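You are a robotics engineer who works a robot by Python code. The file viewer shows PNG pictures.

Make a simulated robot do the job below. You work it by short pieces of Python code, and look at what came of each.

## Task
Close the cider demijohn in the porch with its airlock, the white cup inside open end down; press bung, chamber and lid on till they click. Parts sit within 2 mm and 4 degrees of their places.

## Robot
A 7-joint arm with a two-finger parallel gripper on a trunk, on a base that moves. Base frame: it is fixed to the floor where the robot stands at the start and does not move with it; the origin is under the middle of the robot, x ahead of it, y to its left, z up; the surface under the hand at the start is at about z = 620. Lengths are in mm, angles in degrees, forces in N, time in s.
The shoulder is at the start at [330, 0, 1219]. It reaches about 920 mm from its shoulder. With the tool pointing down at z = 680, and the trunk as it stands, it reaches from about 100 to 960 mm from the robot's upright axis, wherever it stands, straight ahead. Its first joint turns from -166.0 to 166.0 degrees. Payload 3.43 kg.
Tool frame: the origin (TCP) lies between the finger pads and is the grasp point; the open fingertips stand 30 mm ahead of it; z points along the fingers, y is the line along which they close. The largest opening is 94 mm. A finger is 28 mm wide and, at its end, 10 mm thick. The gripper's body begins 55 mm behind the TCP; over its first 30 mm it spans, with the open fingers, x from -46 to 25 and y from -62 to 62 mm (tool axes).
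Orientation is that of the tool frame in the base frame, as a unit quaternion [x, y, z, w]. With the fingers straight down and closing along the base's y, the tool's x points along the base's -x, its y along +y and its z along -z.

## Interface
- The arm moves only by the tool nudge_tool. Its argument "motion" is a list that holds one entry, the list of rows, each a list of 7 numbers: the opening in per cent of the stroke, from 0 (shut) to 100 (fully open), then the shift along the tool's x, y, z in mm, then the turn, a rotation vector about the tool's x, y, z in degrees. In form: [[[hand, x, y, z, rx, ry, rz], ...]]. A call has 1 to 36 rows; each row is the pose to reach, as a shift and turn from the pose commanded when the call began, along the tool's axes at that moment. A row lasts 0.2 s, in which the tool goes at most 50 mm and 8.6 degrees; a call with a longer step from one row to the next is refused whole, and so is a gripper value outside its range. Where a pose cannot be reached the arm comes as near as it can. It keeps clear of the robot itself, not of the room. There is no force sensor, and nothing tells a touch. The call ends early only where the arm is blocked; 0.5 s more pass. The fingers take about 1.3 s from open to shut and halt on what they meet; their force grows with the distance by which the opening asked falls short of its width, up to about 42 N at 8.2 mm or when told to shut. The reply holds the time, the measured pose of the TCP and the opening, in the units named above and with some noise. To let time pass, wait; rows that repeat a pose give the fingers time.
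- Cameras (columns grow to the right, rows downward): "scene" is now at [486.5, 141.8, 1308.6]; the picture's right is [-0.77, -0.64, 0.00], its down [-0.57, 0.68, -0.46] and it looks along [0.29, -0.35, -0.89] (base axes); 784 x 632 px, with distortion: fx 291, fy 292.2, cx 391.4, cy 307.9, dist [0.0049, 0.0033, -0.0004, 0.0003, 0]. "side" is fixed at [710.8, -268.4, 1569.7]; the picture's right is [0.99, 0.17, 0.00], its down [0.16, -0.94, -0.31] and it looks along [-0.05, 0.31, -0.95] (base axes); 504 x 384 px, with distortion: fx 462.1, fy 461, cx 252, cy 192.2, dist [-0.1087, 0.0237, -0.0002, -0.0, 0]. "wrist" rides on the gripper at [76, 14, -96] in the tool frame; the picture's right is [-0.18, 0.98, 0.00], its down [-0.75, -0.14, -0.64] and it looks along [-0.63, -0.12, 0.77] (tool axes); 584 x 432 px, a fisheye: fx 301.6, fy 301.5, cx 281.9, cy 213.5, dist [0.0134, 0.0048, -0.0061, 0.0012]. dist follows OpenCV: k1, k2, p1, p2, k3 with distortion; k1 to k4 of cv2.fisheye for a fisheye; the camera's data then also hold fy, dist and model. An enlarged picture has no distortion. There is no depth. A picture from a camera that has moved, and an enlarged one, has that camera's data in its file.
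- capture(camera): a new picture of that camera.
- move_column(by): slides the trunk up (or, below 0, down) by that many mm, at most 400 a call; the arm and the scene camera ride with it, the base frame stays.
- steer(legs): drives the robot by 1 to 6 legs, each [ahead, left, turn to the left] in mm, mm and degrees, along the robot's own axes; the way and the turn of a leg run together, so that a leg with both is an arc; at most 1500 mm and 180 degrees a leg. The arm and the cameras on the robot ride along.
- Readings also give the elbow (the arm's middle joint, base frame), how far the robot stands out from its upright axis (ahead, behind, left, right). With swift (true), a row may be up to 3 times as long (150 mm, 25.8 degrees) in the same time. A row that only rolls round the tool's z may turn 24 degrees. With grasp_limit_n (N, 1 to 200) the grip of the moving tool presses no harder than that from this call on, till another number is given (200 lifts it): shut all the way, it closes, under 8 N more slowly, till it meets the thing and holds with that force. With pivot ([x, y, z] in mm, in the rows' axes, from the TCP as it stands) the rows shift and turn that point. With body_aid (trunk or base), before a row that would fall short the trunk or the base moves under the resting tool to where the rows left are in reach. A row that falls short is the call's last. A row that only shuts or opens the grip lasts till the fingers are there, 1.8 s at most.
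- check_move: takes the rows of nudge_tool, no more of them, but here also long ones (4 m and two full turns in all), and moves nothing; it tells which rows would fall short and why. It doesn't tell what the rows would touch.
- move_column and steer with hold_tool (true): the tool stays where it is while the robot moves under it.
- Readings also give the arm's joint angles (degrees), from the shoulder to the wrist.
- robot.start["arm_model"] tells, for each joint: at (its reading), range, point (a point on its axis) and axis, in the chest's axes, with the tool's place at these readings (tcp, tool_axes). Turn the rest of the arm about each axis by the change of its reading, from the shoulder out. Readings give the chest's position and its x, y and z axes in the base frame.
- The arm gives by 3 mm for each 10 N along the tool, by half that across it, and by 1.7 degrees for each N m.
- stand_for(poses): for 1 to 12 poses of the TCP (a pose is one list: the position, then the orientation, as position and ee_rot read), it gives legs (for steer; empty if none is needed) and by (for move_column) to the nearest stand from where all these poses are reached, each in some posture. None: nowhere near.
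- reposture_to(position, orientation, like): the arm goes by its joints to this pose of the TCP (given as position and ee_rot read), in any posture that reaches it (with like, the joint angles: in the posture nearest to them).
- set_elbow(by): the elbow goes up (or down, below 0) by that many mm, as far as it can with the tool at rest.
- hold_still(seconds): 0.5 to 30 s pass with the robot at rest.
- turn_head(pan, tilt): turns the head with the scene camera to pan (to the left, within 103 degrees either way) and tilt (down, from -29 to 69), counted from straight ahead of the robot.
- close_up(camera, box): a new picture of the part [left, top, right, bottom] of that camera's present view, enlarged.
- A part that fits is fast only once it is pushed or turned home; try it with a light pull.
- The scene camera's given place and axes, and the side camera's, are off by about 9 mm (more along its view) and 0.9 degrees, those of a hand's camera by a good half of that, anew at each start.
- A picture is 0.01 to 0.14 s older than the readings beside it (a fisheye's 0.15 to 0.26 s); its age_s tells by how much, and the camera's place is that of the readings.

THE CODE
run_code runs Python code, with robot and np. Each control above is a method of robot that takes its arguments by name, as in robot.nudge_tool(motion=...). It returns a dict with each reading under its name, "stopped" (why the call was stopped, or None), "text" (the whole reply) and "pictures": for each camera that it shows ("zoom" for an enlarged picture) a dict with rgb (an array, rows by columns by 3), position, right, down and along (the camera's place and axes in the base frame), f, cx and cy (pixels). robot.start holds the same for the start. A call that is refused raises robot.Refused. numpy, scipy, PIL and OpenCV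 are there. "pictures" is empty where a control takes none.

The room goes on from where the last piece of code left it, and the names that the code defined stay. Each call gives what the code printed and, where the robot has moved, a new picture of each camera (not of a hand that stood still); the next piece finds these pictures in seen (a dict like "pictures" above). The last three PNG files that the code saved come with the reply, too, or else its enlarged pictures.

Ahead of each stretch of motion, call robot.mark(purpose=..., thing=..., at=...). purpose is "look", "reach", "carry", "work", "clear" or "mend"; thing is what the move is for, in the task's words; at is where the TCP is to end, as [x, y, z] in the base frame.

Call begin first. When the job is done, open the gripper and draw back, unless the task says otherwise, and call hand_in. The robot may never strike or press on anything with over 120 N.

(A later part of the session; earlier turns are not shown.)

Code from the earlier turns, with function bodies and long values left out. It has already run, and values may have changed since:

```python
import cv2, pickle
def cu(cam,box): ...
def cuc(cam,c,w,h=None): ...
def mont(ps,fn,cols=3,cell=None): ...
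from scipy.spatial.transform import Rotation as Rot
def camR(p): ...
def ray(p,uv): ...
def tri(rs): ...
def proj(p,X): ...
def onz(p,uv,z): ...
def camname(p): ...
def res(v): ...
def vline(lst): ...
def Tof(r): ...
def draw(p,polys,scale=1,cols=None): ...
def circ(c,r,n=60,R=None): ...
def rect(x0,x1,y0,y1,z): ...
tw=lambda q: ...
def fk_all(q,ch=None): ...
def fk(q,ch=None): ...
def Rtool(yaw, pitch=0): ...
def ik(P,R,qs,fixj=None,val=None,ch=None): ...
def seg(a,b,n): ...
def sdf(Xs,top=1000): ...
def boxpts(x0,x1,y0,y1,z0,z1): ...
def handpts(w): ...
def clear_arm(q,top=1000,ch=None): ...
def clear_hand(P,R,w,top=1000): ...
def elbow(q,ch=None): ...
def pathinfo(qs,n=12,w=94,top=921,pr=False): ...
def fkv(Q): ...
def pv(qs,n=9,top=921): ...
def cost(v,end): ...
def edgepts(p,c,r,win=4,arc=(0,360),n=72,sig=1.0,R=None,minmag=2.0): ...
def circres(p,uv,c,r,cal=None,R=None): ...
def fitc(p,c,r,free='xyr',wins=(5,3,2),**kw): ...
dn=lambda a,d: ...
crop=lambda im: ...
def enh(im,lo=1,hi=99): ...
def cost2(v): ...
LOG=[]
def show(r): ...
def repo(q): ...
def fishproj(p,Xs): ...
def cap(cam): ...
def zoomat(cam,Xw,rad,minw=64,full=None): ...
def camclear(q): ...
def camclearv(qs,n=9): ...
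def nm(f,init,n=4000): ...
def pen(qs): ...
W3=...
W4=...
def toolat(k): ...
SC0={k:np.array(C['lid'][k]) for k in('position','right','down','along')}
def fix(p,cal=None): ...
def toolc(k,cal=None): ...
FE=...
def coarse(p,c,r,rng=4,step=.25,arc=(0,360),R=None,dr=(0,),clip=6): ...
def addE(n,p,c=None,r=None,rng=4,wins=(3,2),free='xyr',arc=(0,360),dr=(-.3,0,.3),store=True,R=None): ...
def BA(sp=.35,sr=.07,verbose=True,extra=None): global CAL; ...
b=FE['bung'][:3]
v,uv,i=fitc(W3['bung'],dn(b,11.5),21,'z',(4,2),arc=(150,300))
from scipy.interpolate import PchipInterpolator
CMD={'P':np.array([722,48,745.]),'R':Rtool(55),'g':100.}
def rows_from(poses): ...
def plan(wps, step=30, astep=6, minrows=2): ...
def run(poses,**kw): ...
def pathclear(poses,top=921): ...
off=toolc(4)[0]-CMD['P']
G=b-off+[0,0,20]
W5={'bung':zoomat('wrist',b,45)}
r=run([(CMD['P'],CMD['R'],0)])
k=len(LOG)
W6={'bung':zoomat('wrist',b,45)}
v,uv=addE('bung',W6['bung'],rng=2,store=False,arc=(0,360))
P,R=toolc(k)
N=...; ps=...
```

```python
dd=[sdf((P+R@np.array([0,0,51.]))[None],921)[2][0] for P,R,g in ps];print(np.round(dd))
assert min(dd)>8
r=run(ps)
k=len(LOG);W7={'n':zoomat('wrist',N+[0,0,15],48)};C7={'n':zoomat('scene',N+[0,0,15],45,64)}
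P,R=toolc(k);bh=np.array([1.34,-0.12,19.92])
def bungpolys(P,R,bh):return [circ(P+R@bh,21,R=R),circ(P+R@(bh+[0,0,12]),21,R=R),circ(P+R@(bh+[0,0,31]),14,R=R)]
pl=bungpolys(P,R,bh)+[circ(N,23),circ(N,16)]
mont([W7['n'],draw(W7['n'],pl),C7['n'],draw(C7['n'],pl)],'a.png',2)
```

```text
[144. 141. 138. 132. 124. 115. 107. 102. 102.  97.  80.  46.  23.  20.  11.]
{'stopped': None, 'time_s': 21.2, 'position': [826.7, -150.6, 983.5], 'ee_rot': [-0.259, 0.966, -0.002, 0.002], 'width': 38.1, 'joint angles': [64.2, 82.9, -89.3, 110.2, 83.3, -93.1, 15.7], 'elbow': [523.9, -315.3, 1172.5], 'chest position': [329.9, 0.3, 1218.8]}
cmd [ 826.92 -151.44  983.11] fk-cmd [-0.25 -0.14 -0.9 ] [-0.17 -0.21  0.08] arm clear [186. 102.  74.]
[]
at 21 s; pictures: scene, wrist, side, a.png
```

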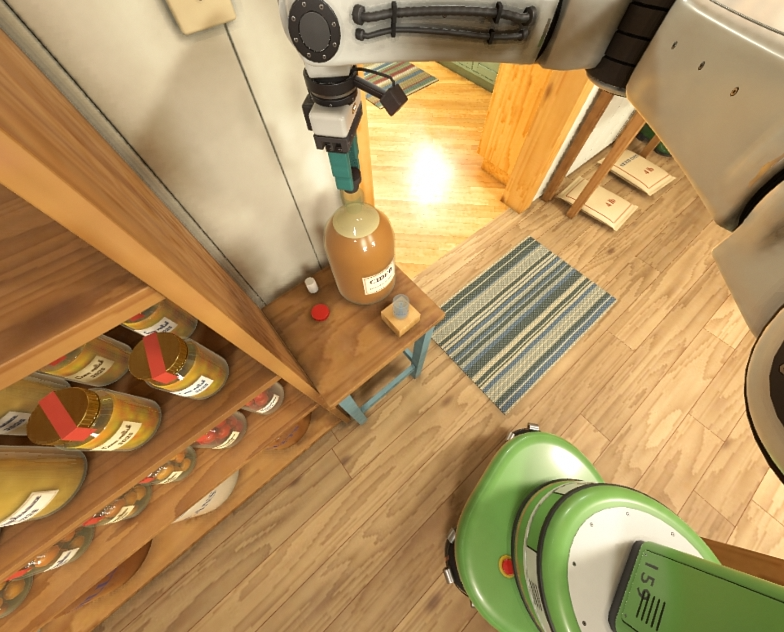

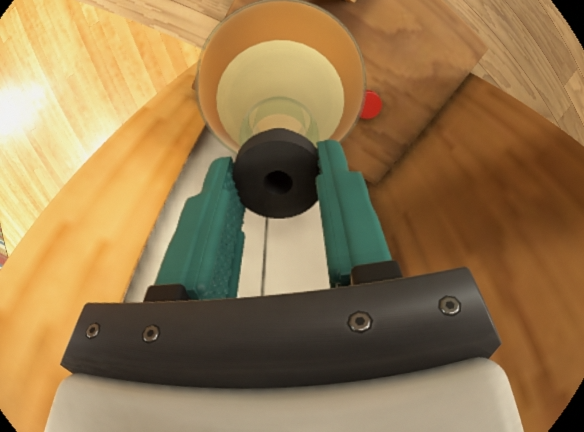

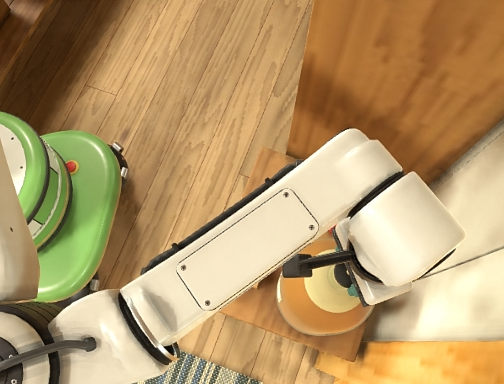

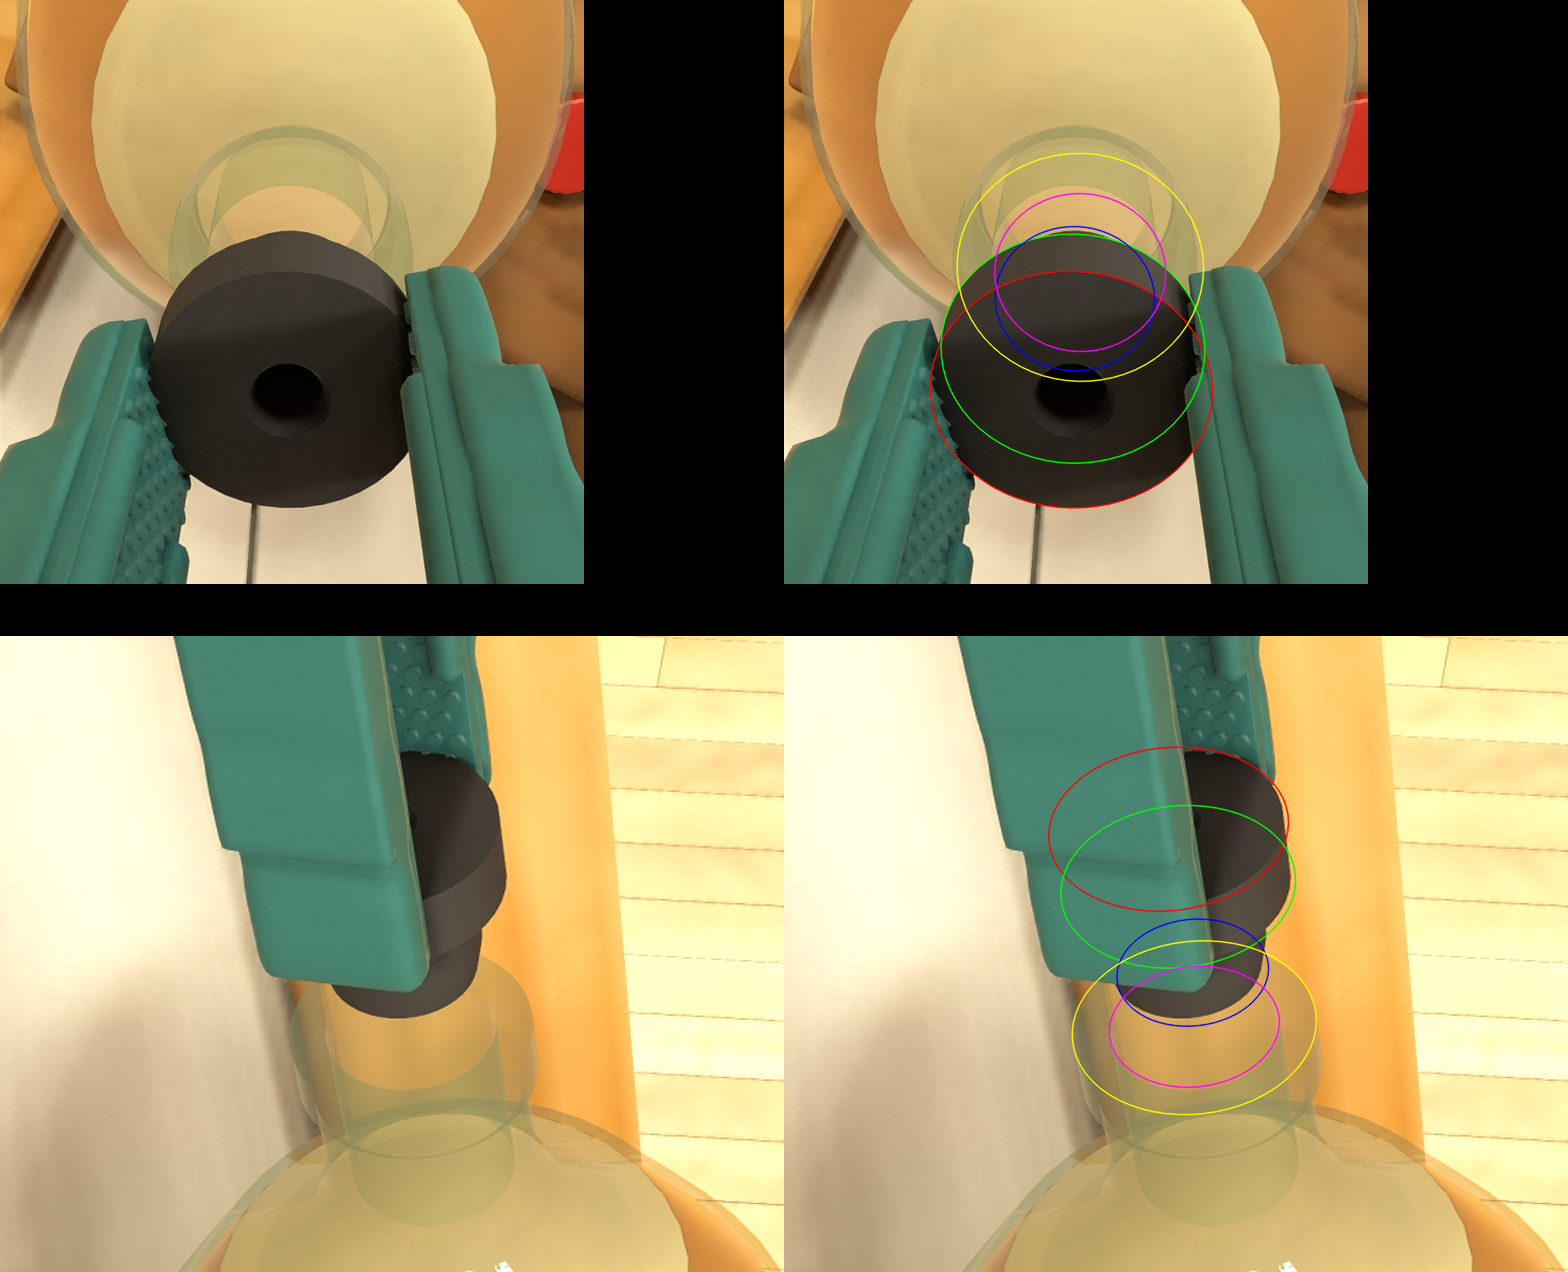

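```python
for rr in [robot.start]+LOG: print(rr['chest position'],rr['chest axes'],rr['robot x, y, heading'])
print(C7['n']['position'],C7['n']['along']*1000,SC0['position'],SC0['along']*1000)
W7['z']=zoomat('wrist',N+[0,0,3],30,84)
ims=[]
vb,_=addE('bore',W7['z'],rng=3,arc=(130,290),store=False,dr=(0,),free='xy')
vb2,_=addE('bore',W7['z'],c=vb[:3],rng=0,arc=(130,290),store=False,free='xyr')
vn,_=addE('neck',W7['z'],c=vb[:3],rng=0,arc=(100,320),store=False,free='xyr')
vs,_=addE('bore',C7['n'],rng=2,arc=(70,210),store=False,dr=(0,),free='xy')
Pb=P+R@bh
vt,_=addE('bung',W7['n'],c=Pb,rng=1,store=False,R=np.eye(3));print('in hand',(vt[:3]-P)@R)
vq,_=addE('bung',C7['n'],c=Pb,rng=2,arc=(160,320),store=False,dr=(0,),free='xy')
vp,_=addE('bung',C7['n'],c=Pb-[0,0,30],r=14,rng=2.5,arc=(90,220),store=False,dr=(-1,-.5,0,.5,1),free='xyr')
mont(ims+[enh(W7['z']['rgb'][100:480,100:480],30,99)],'a.png',4)
```

```text
[328.6, -0.2, 1219.2] [[1.0, 0.0, -0.0002], [0.0, 1.0, -0.0001], [0.0002, 0.0001, 1.0]] [-1.7, 1.2, -0.2]
[328.6, -0.2, 1219.4] [[1.0, 0.0, -0.0002], [0.0, 1.0, -0.0001], [0.0002, 0.0001, 1.0]] [-1.7, 1.2, -0.2]
[328.6, -0.3, 1218.9] [[1.0, 0.0, -0.0002], [0.0, 1.0, 0.0], [0.0002, 0.0, 1.0]] [-1.7, 1.2, -0.2]
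[328.6, -0.3, 1218.7] [[1.0, 0.0, -0.0002], [0.0, 1.0, 0.0], [0.0002, 0.0, 1.0]] [-1.7, 1.2, -0.2]
[328.6, -0.3, 1219.4] [[1.0, 0.0, -0.0002], [0.0, 1.0, 0.0], [0.0002, 0.0, 1.0]] [-1.7, 1.2, -0.2]
[328.6, -0.3, 1219.4] [[1.0, 0.0, -0.0002], [0.0, 1.0, 0.0], [0.0002, 0.0, 1.0]] [-1.7, 1.2, -0.2]
[328.6, -0.3, 1219.4] [[1.0, 0.0, -0.0002], [0.0, 1.0, 0.0], [0.0002, 0.0, 1.0]] [-1.7, 1.2, -0.2]
[329.9, 0.3, 1218.8] [[1.0, 0.0, -0.0001], [0.0, 1.0, 0.0], [0.0001, 0.0, 1.0]] [-1.7, 1.2, -0.2]
[ 486.5  141.6 1309.3] [ 292.9 -352.3 -888.8] [ 486.5  141.8 1308.6] [ 292.9 -352.4 -888.8]
bore wrist 7 [ 825.75 -152.73  919.08   16.07] (55, 62, 0.44)
bore wrist 7 [ 825.45 -152.87  919.08   15.79] (66, 68, 0.28)
neck wrist 7 [ 825.54 -152.87  919.08   22.79] (49, 53, 0.47)
bore scene 7 [ 826.12 -151.05  919.08   16.07] (72, 72, 0.15)
bung wrist 7 [ 825.66 -152.39  962.29   20.98] (55, 62, 0.34)
in hand [ 1.33 -0.11 19.92]
bung scene 7 [ 826.79 -152.39  962.29   21.01] (47, 52, 0.31)
bung scene 7 [ 826.87 -152.36  932.29   13.77] (72, 72, 0.11)
at 21 s; pictures: a.png
```

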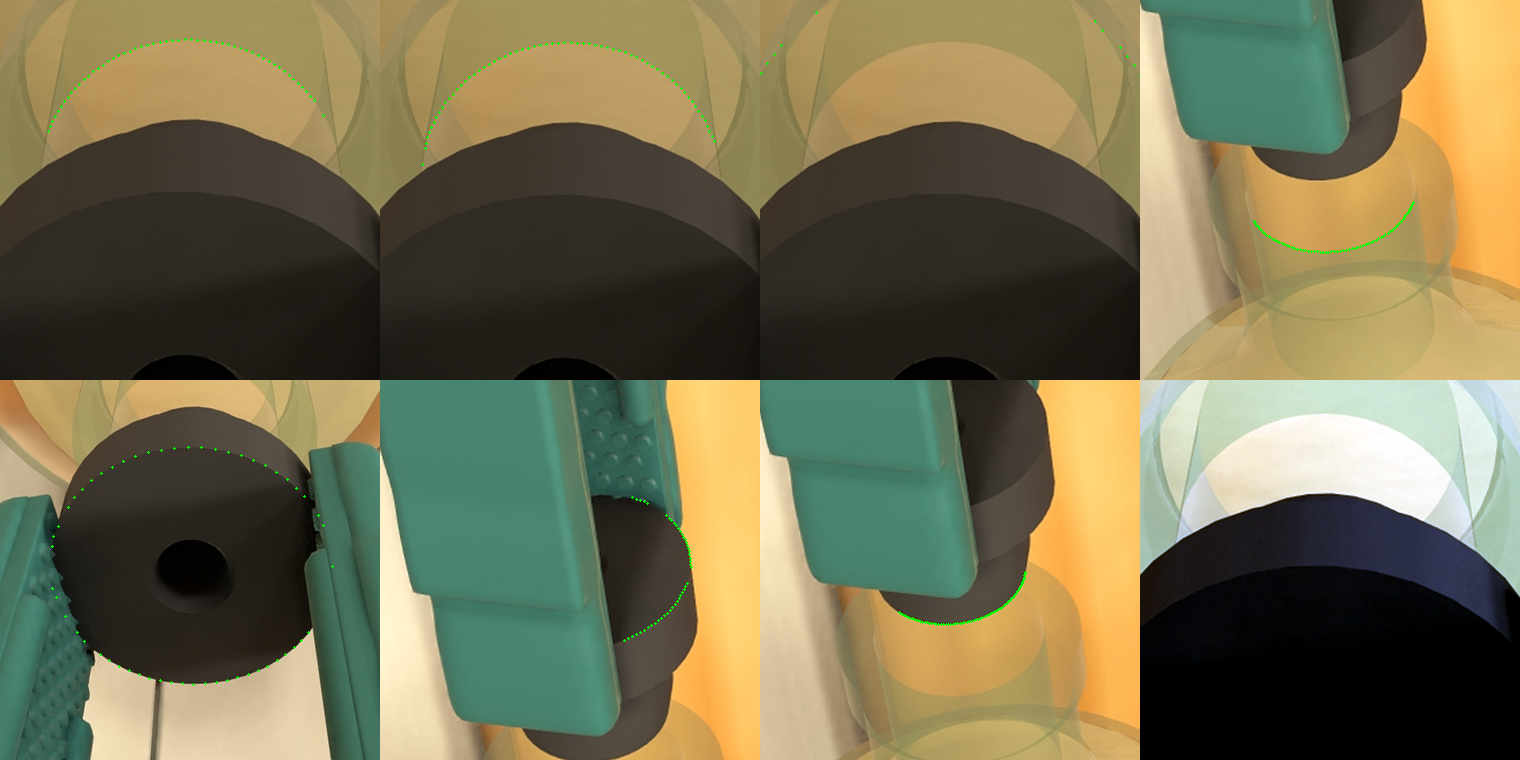

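```python
robot.mark(purpose='work',thing='bung',at=[827.2,-151.4,951])
A=CMD['P']+[0.3,0.1,0];Rk=CMD['R']
zs=[979,973,967,962,958,954,951,948,945,942,942]
r=run([(np.r_[A[:2],z],Rk,0) for z in zs])
k=len(LOG);W8={'n':zoomat('wrist',N+[0,0,5],40)};C8={'n':zoomat('scene',N+[0,0,5],35,56)}
P,R=toolc(k);print(P)
pl=[circ(N+[0,0,12],21),circ(N,21),circ(N,23)]
mont([W8['n'],draw(W8['n'],bungpolys(P,R,bh)),C8['n'],draw(C8['n'],pl)],'a.png',2)
```

```text
{'stopped': None, 'time_s': 23.6, 'position': [827.0, -150.7, 952.2], 'ee_rot': [-0.26, 0.966, 0.0, 0.0], 'width': 38.1, 'joint angles': [64.0, 81.0, -92.2, 109.2, 80.8, -90.9, 15.1], 'elbow': [523.4, -313.1, 1156.2], 'chest position': [329.8, -0.0, 1218.8]}
cmd [ 827.22 -151.34  942.  ] fk-cmd [ 0.33  0.81 11.37] [0.03 0.   0.21] arm clear [185. 100.  45.]
[]
[ 827.56 -150.52  953.37]
at 24 s; pictures: scene, wrist, side, a.png
```

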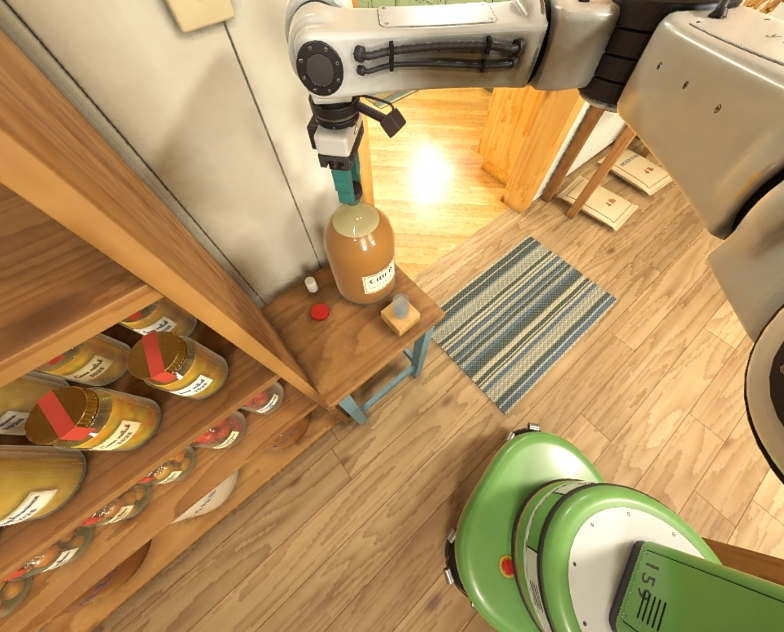

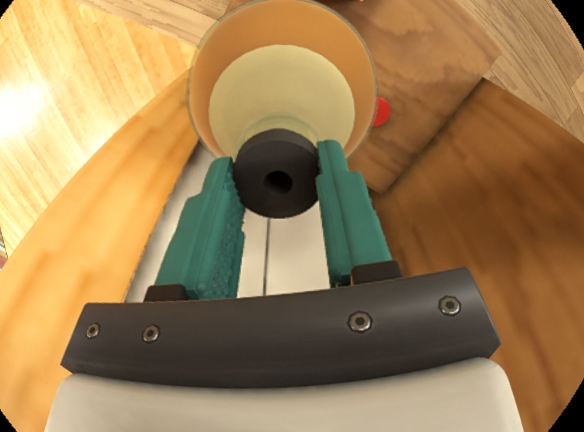

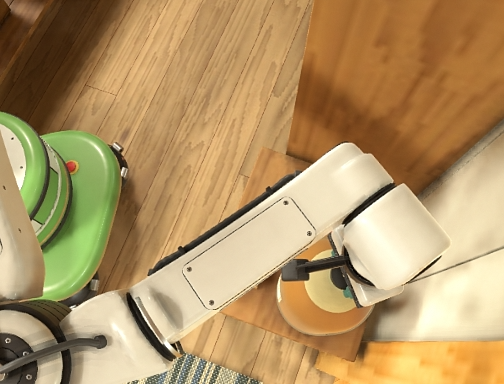

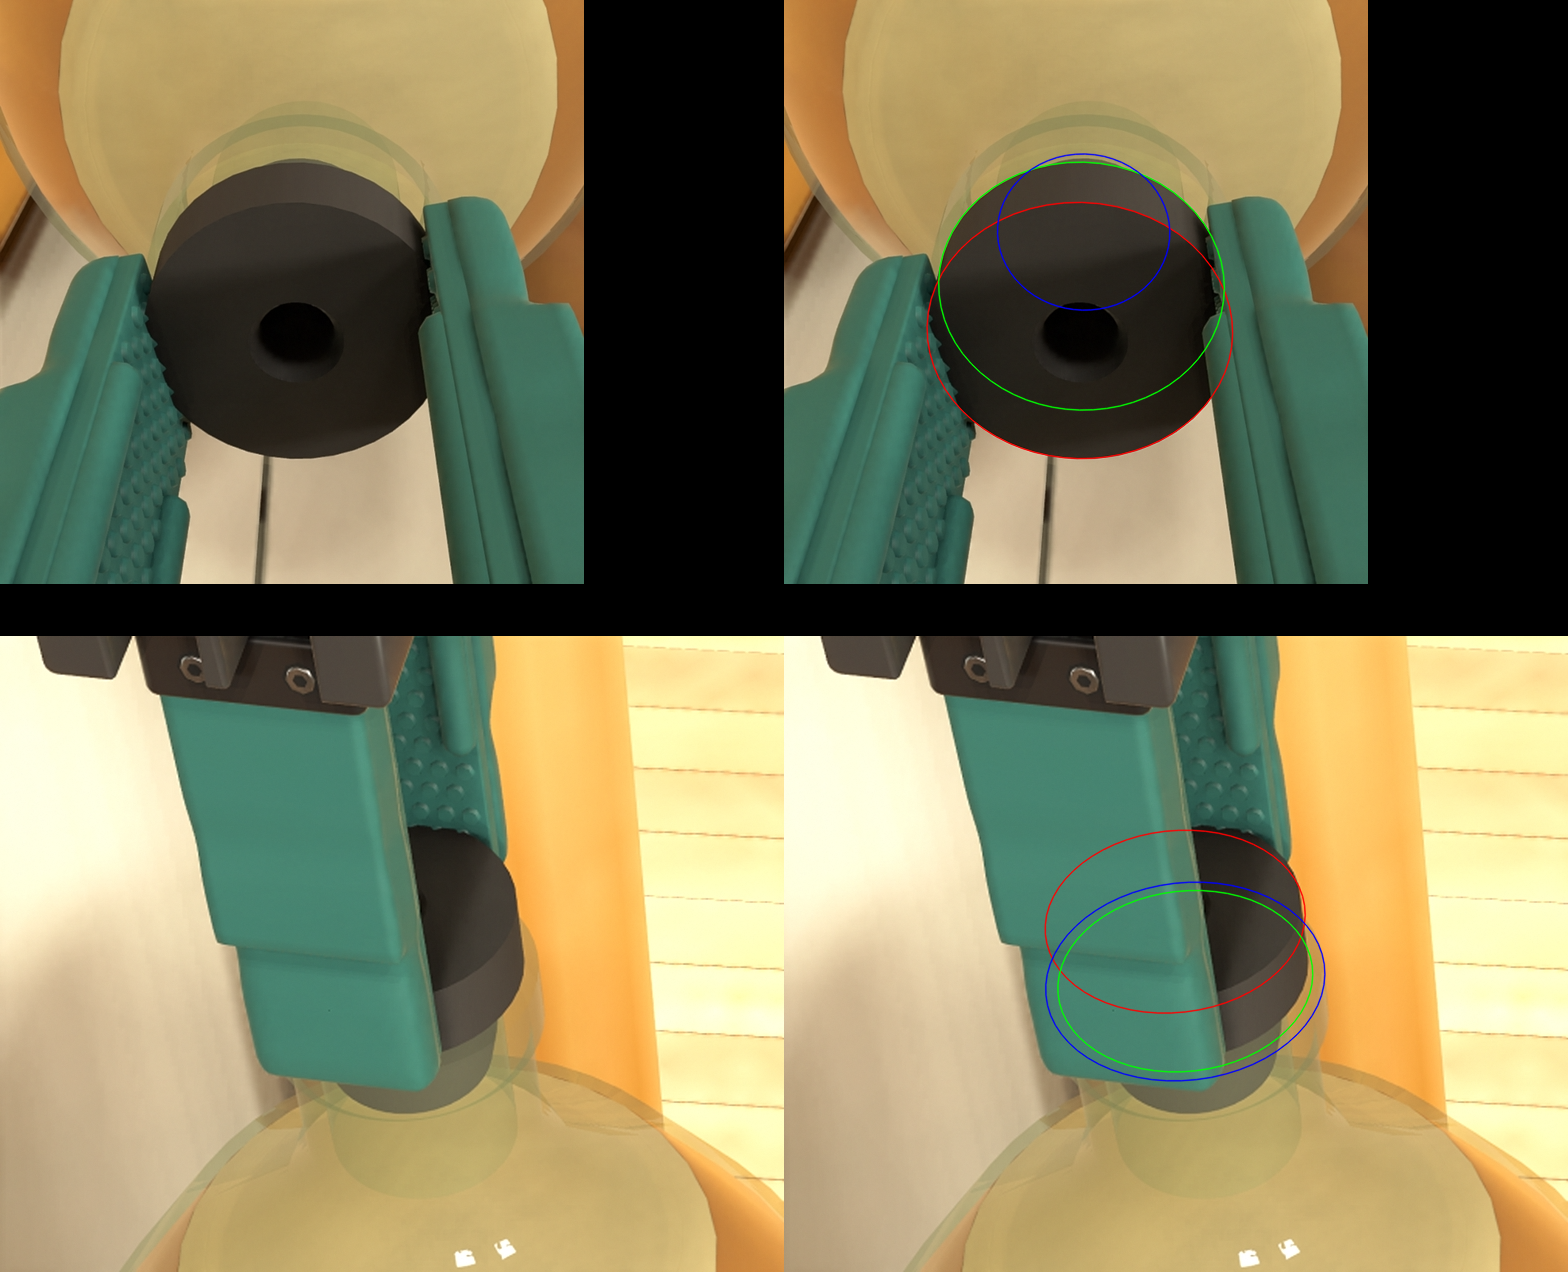

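```python
C8['z']=zoomat('scene',N+[0,0,0],20,46)
ims=[]
def fz(p,c,r,arc,free='z',wins=(6,3,2)):
    v,uv,i=fitc(p,c,r,free,wins,arc=arc);print(v,i)
    im=p['rgb'].copy()
    for a in uv:cv2.circle(im,(int(round(a[0])),int(round(a[1]))),1,(0,255,0),-1)
    m=proj(fix(p),v[:3])[0].astype(int);x0=int(np.clip(m[0]-190,0,im.shape[1]-380));y0=int(np.clip(m[1]-190,0,im.shape[0]-380));ims.append(im[y0:y0+380,x0:x0+380])
    return v
c7=vs[:3]
print('ref: bore bottom, lip');v1=fz(C7['n'],c7-[0,0,31],16,(80,220),'zr',(12,4,2));v2=fz(C7['n'],c7-[0,0,13],23,(100,190),'z',(8,3,2))
print('now');v3=fz(C8['z'],v1[:3],v1[3],(80,220),'xy');c8=np.r_[v3[:2],c7[2]]
fz(C8['z'],np.r_[c8[:2],v2[2]],23,(100,190),'z',(3,2))
print('flange bottom');fz(C8['z'],c8+[0,0,1],21,(160,225),'z',(8,3,2))
print('flange top');fz(C8['z'],c8+[0,0,13],21,(160,310),'z',(8,3,2))
print('plug bottom');fz(C8['z'],c8+[0,0,-17],13.8,(100,220),'z',(8,3,2))
mont(ims,'a.png',4)
mont([cv2.resize(enh(C8['z']['rgb'][200:500,330:630],10,90),None,fx=3,fy=3,interpolation=cv2.INTER_CUBIC)],'b.png')
```

```text
ref: bore bottom, lip
[ 826.12 -151.05  884.9    15.97] (72, 72, 0.18)
[ 826.12 -151.05  906.61   23.  ] (2, 5, 0.12)
now
[ 828.08 -152.29  884.9    15.97] (72, 72, 0.26)
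[ 828.08 -152.29  906.3    23.  ] (2, 3, 0.62)
flange bottom
[ 828.08 -152.29  920.2    21.  ] (66, 72, 0.5)
flange top
[ 828.08 -152.29  932.17   21.  ] (39, 55, 0.51)
plug bottom
[ 828.08 -152.29  902.02   13.8 ] (61, 72, 0.67)
at 24 s; pictures: a.png, b.png
```

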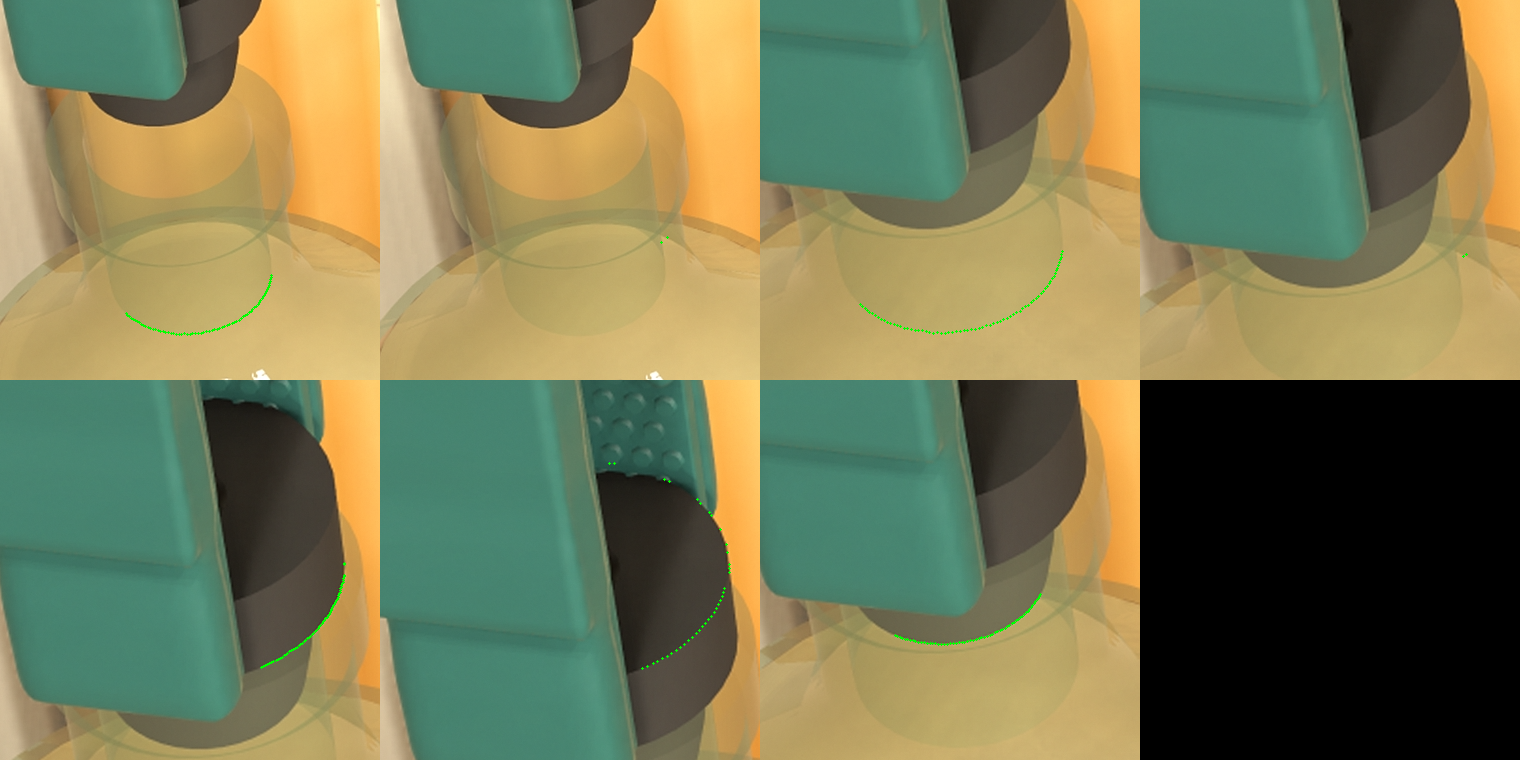

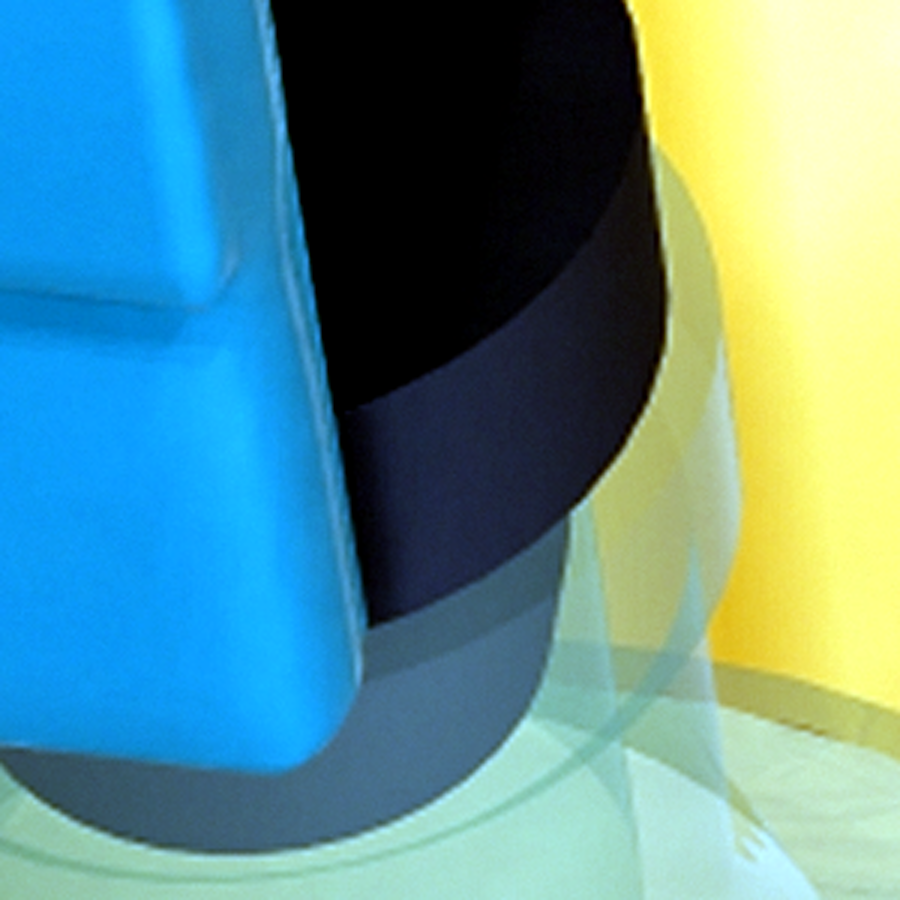

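```python
ims=[]
def statics(names=('lid','cup','ch')):
    out={}
    for n in names:
        z=zoomat('scene',FE[n][:3],30,60);v,uv=addE(n,z,rng=4,store=False,dr=(0,),free='xy');print('   shift',v[:3]-FE[n][:3]);out[n]=z
    return out
st8=statics()
print(C8['z']['position'],C8['z']['along']*1000,C8['z']['f'],C8['z']['cx'],C8['z']['cy'],C8['n']['f'],r['chest axes'])
fz(C8['n'],v1[:3],v1[3],(80,220),'xy',(12,4,2))
print('rim near edge');fz(C8['z'],c8,23,(150,185),'z',(4,3,2))
print('rim right');fz(C8['z'],c8,23,(235,270),'z',(6,3,2))
mont(ims,'a.png',3)
```

```text
lid scene 8 [851.94   0.71 631.09  22.86] (65, 71, 0.55)
   shift [ 1.05 -0.22  0.  ]
cup scene 8 [923.15 -38.75 660.1   12.03] (60, 64, 0.31)
   shift [ 1.11 -0.3   0.  ]
ch scene 8 [ 678.49 -120.14  719.35   19.01] (67, 69, 0.26)
   shift [ 0.78 -0.62  0.  ]
[ 485.8  141.8 1307.3] [ 293.4 -352.4 -888.7] 4054.0 954.5 1896.0 3330.9 [[1.0, 0.0, 0.0004], [0.0, 1.0, -0.0001], [-0.0004, 0.0001, 1.0]]
[ 828.04 -152.28  884.9    15.97] (72, 72, 0.21)
rim near edge
[ 828.08 -152.29  919.11   23.  ] (52, 57, 0.32)
rim right
[ 828.08 -152.29  919.66   23.  ] (33, 36, 0.4)
at 24 s; pictures: a.png
```

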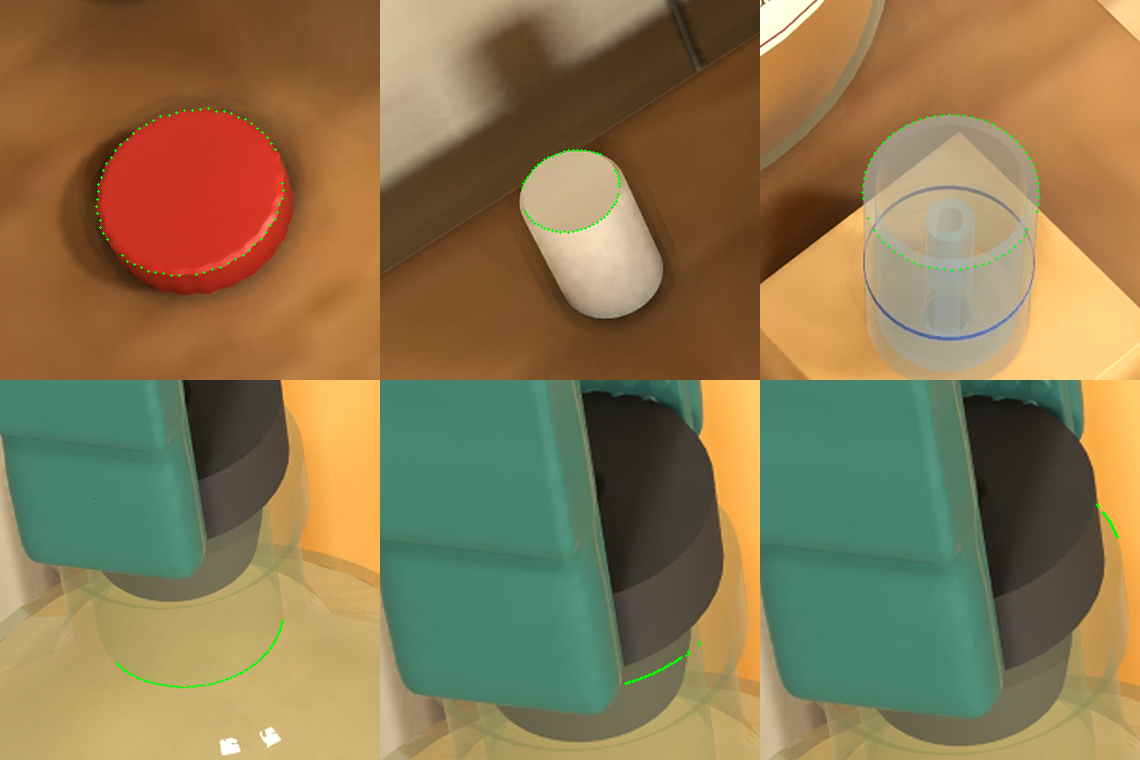

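```python
r=run([(np.r_[A[:2],z],Rk,0) for z in (939.5,937,935,935)])
def gap(z):
    v3=fz(z,np.r_[c8[:2],v1[2]],v1[3],(80,220),'xy',(14,4,2));c=np.r_[v3[:2],c7[2]]
    a=fz(z,c,23,(150,185),'z',(3,2));f=fz(z,c+[0,0,.7],21,(160,225),'z',(6,3,2));pb=fz(z,c+[0,0,-17.5],13.8,(100,220),'z',(6,3,2));print('gap',f[2]-a[2],'plug',pb[2]-c[2])
ims=[];C9={'z':zoomat('scene',N,20,46)};gap(C9['z'])
W9={'n':zoomat('wrist',N+[0,0,5],40)};P,R=toolc(len(LOG));vt,_=addE('bung',W9['n'],c=P+R@bh,rng=1,store=False,R=-R*[1,1,1]);print('in hand',(vt[:3]-P)@R)
mont([C8['z']['rgb'][150:550,200:650],C9['z']['rgb'][150:550,200:650]],'a.png',2)
```

```text
{'stopped': None, 'time_s': 24.4, 'position': [827.0, -150.7, 952.2], 'ee_rot': [-0.26, 0.966, 0.0, 0.0], 'width': 38.1, 'joint angles': [64.0, 80.8, -92.2, 109.0, 80.6, -90.9, 15.0], 'elbow': [521.7, -311.5, 1157.9], 'chest position': [329.8, -0.2, 1217.8]}
cmd [ 827.22 -151.34  935.  ] fk-cmd [ 0.9   0.02 15.77] [ 0.05 -0.03  0.11] arm clear [186. 100.  44.]
[]
[ 827.96 -151.92  884.9    15.97] (72, 72, 0.21)
[ 827.96 -151.92  919.09   23.  ] (48, 54, 0.22)
[ 827.96 -151.92  920.18   21.  ] (59, 72, 0.52)
[ 827.96 -151.92  901.99   13.8 ] (57, 72, 0.62)
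gap 1.0884321732700073 plug -17.093810856884943
bung wrist 9 [ 827.04 -152.04  930.85   20.97] (55, 60, 0.34)
in hand [ 1.32 -0.09 19.92]
at 24 s; pictures: scene, wrist, side, a.png
```

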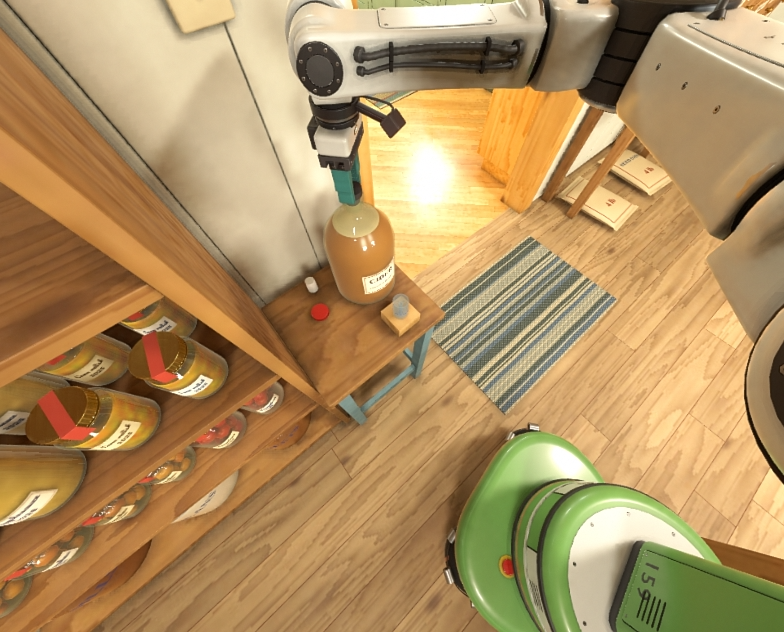

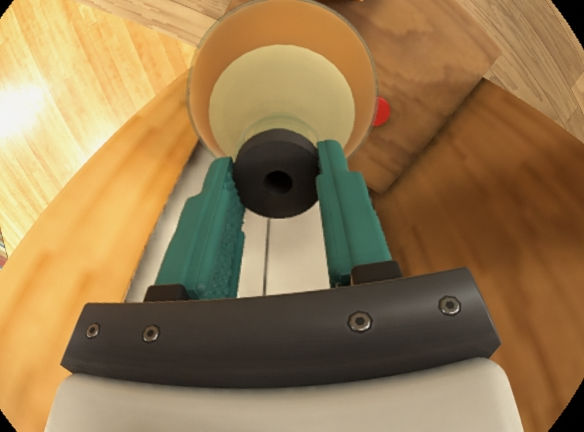

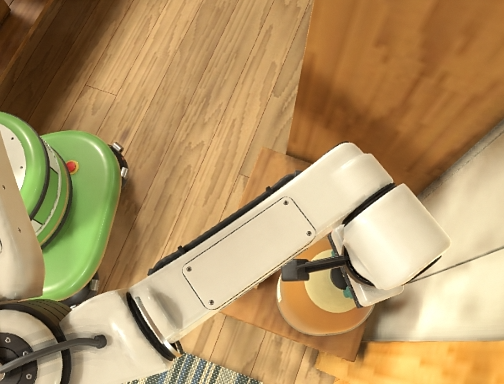

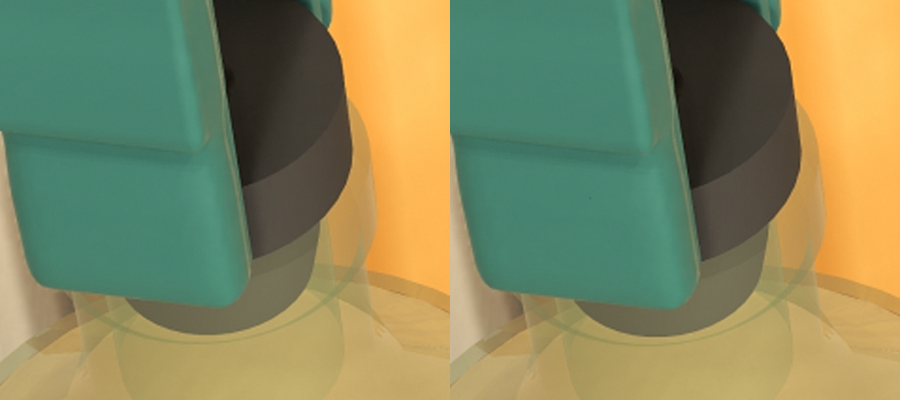

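```python
z=C9['z'];c=np.array([827.96,-151.92,919.09])
vf=fz(z,c+[0,0,1.1],21,(160,235),'xy',(3,2));vtop=fz(z,np.r_[vf[:2],vf[2]+12],21,(160,310),'xy',(3,2))
P,R=toolc(len(LOG));Pt=vtop[:3]-R@bh
tw2=lambda q:Pt+np.array(q)@R.T
pl=[tw2(rect(-14,14,19.8,29.8,30)),tw2(rect(-14,14,-19.8,-29.8,30)),tw2([[14,19.8,30],[14,19.8,-10]]),tw2([[14,-19.8,30],[14,-19.8,-10]]),circ(c,23),circ(vf[:3],21)]
im=draw(z,pl,2.5)[400:1300,450:1500];im0=draw(z,[],2.5)[400:1300,450:1500]
mont([im0,im],'a.png',2)
```

```text
[ 827.93 -151.61  920.19   21.  ] (72, 72, 0.24)
[ 827.93 -151.66  932.19   21.  ] (52, 57, 0.35)
at 24 s; pictures: none, as the robot has not moved
```

View /workdir/runs/start0/a.png

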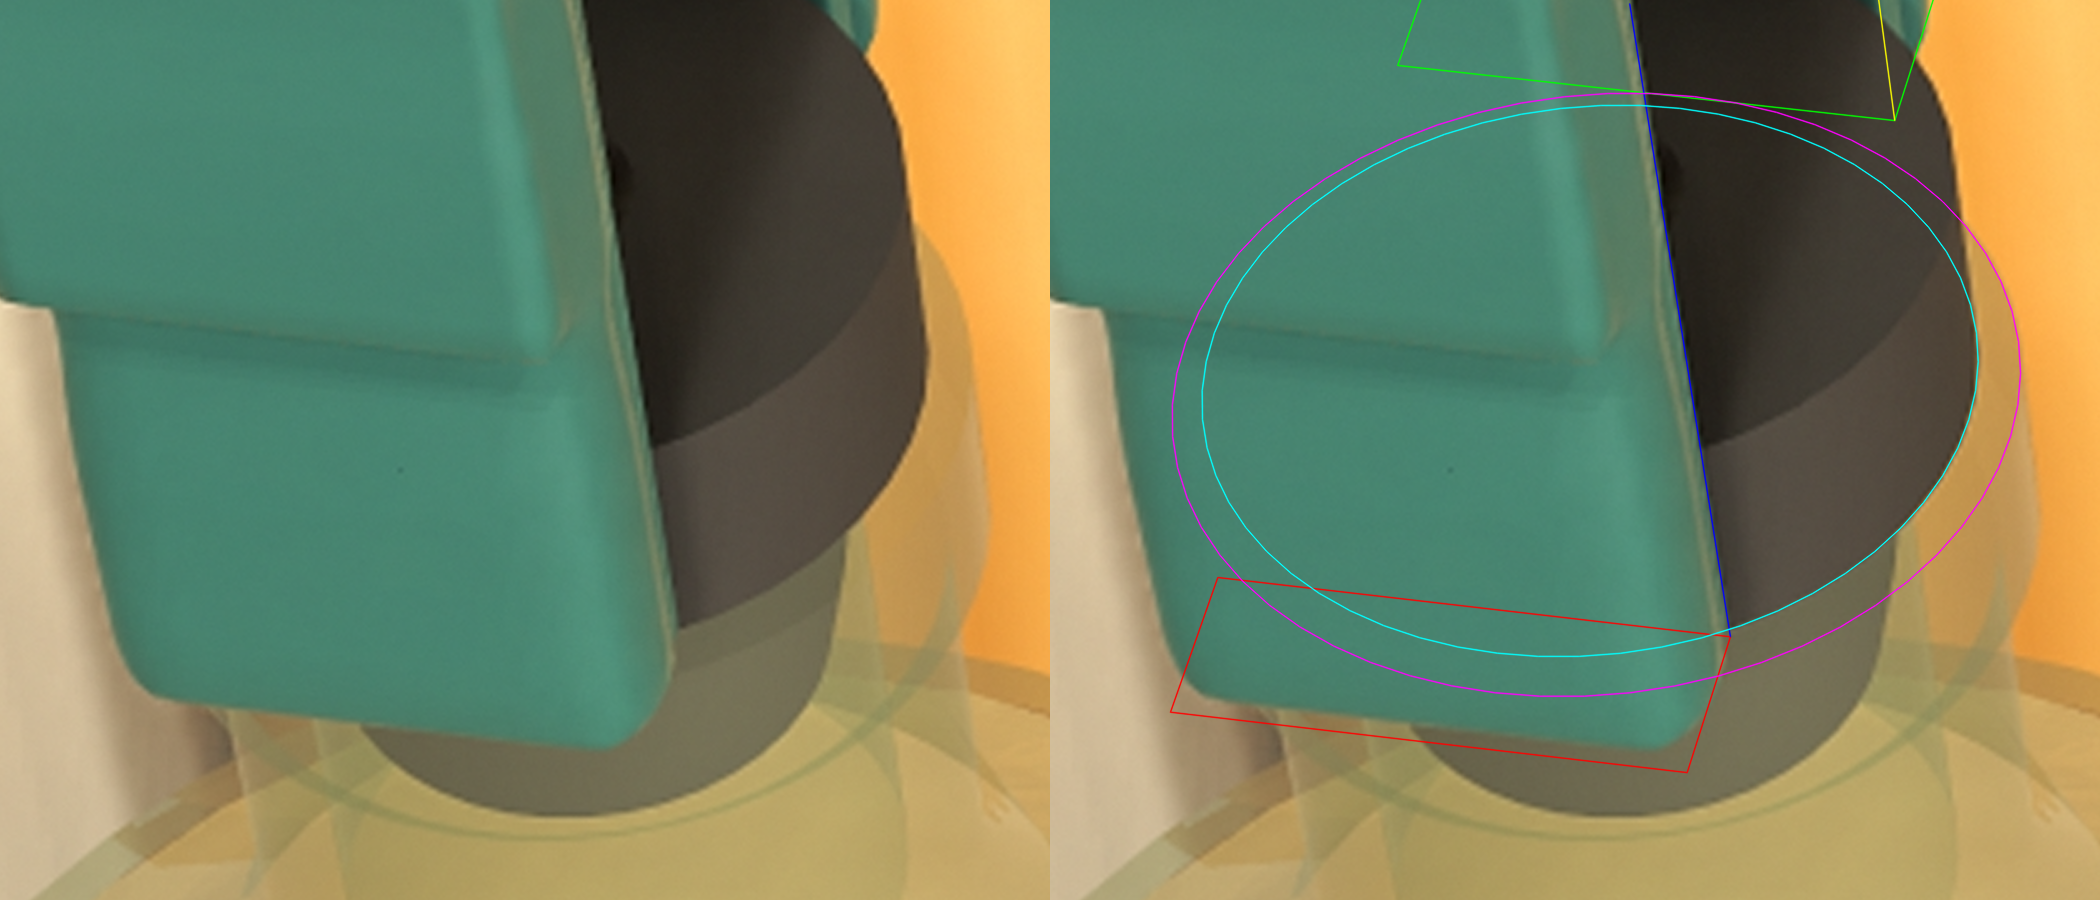

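```python
r=run([(np.r_[A[:2],z],Rk,0) for z in (941,947,952,954.7,954.7)])
ims=[];C10={'z':zoomat('scene',N,20,46)};gap(C10['z'])
W10={'n':zoomat('wrist',N+[0,0,5],40)};P,R=toolc(len(LOG));vt,_=addE('bung',W10['n'],c=P+R@bh,rng=1,store=False,R=-R*[1,1,1]);print('in hand',(vt[:3]-P)@R)
mont([C9['z']['rgb'][150:550,200:650],C10['z']['rgb'][150:550,200:650]],'a.png',2)
```

```text
{'stopped': None, 'time_s': 25.5, 'position': [826.6, -150.3, 954.0], 'ee_rot': [-0.26, 0.966, 0.001, 0.001], 'width': 38.1, 'joint angles': [64.3, 80.9, -91.7, 109.6, 80.9, -91.3, 15.2], 'elbow': [525.7, -314.1, 1157.9], 'chest position': [329.3, 0.8, 1217.6]}
cmd [ 827.22 -151.34  954.7 ] fk-cmd [-1.02  0.4   0.01] [ 0.16 -0.1   0.13] arm clear [187. 102.  48.]
[]
[ 826.69 -151.4   884.9    15.97] (72, 72, 0.2)
[ 826.69 -151.4   919.03   23.  ] (53, 57, 0.26)
[ 826.69 -151.4   921.43   21.  ] (34, 60, 0.64)
[ 826.69 -151.4   900.6    13.8 ] (22, 36, 0.73)
gap 2.401863117765515 plug -18.485901281396877
bung wrist 10 [ 825.13 -151.65  934.79   20.96] (57, 61, 0.41)
in hand [ 1.35 -0.11 19.92]
at 26 s; pictures: scene, wrist, side, a.png
```

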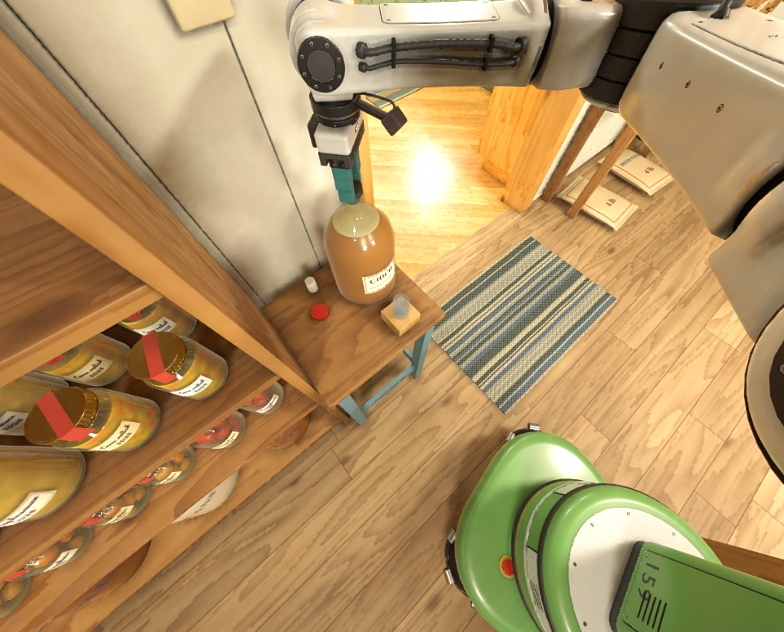

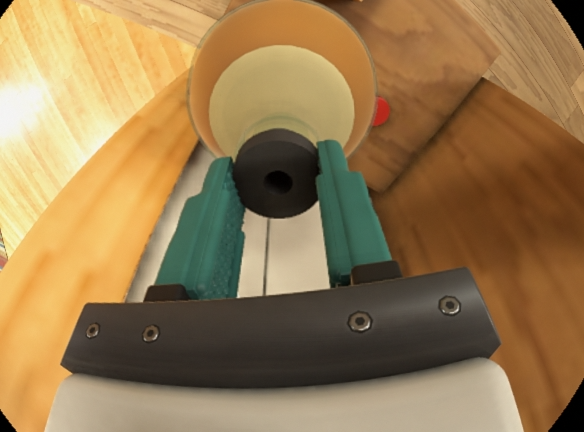

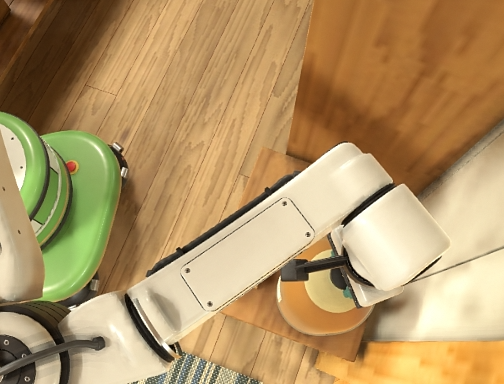

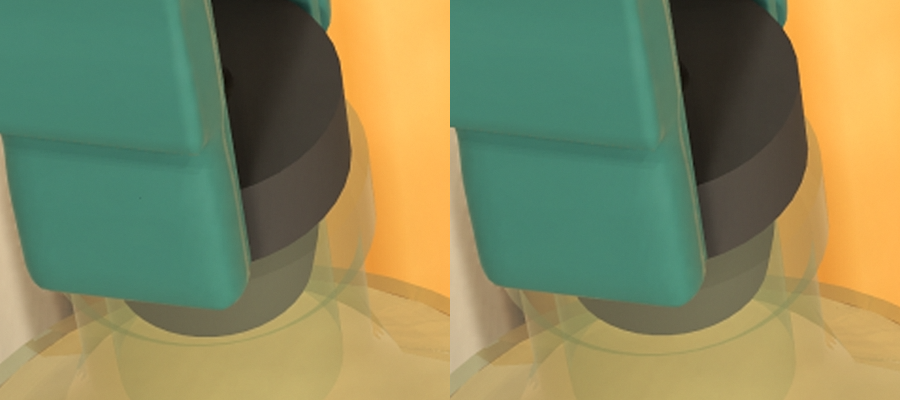

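```python
k=len(LOG);P,R=toolc(k)
Wc=zoomat('wrist',P+R@[14,20,28],8,48);Cc=zoomat('scene',P+R@[14,20,28],8,36)
Wl=zoomat('wrist',P+R@[14,-20,28],8,48)
mont([Wc,Cc,Wl],'a.png',3);print(Wc['rgb'].shape,Cc['rgb'].shape)
```

```text
(584, 584, 3) (636, 784, 3)
at 26 s; pictures: none, as the robot has not moved
```

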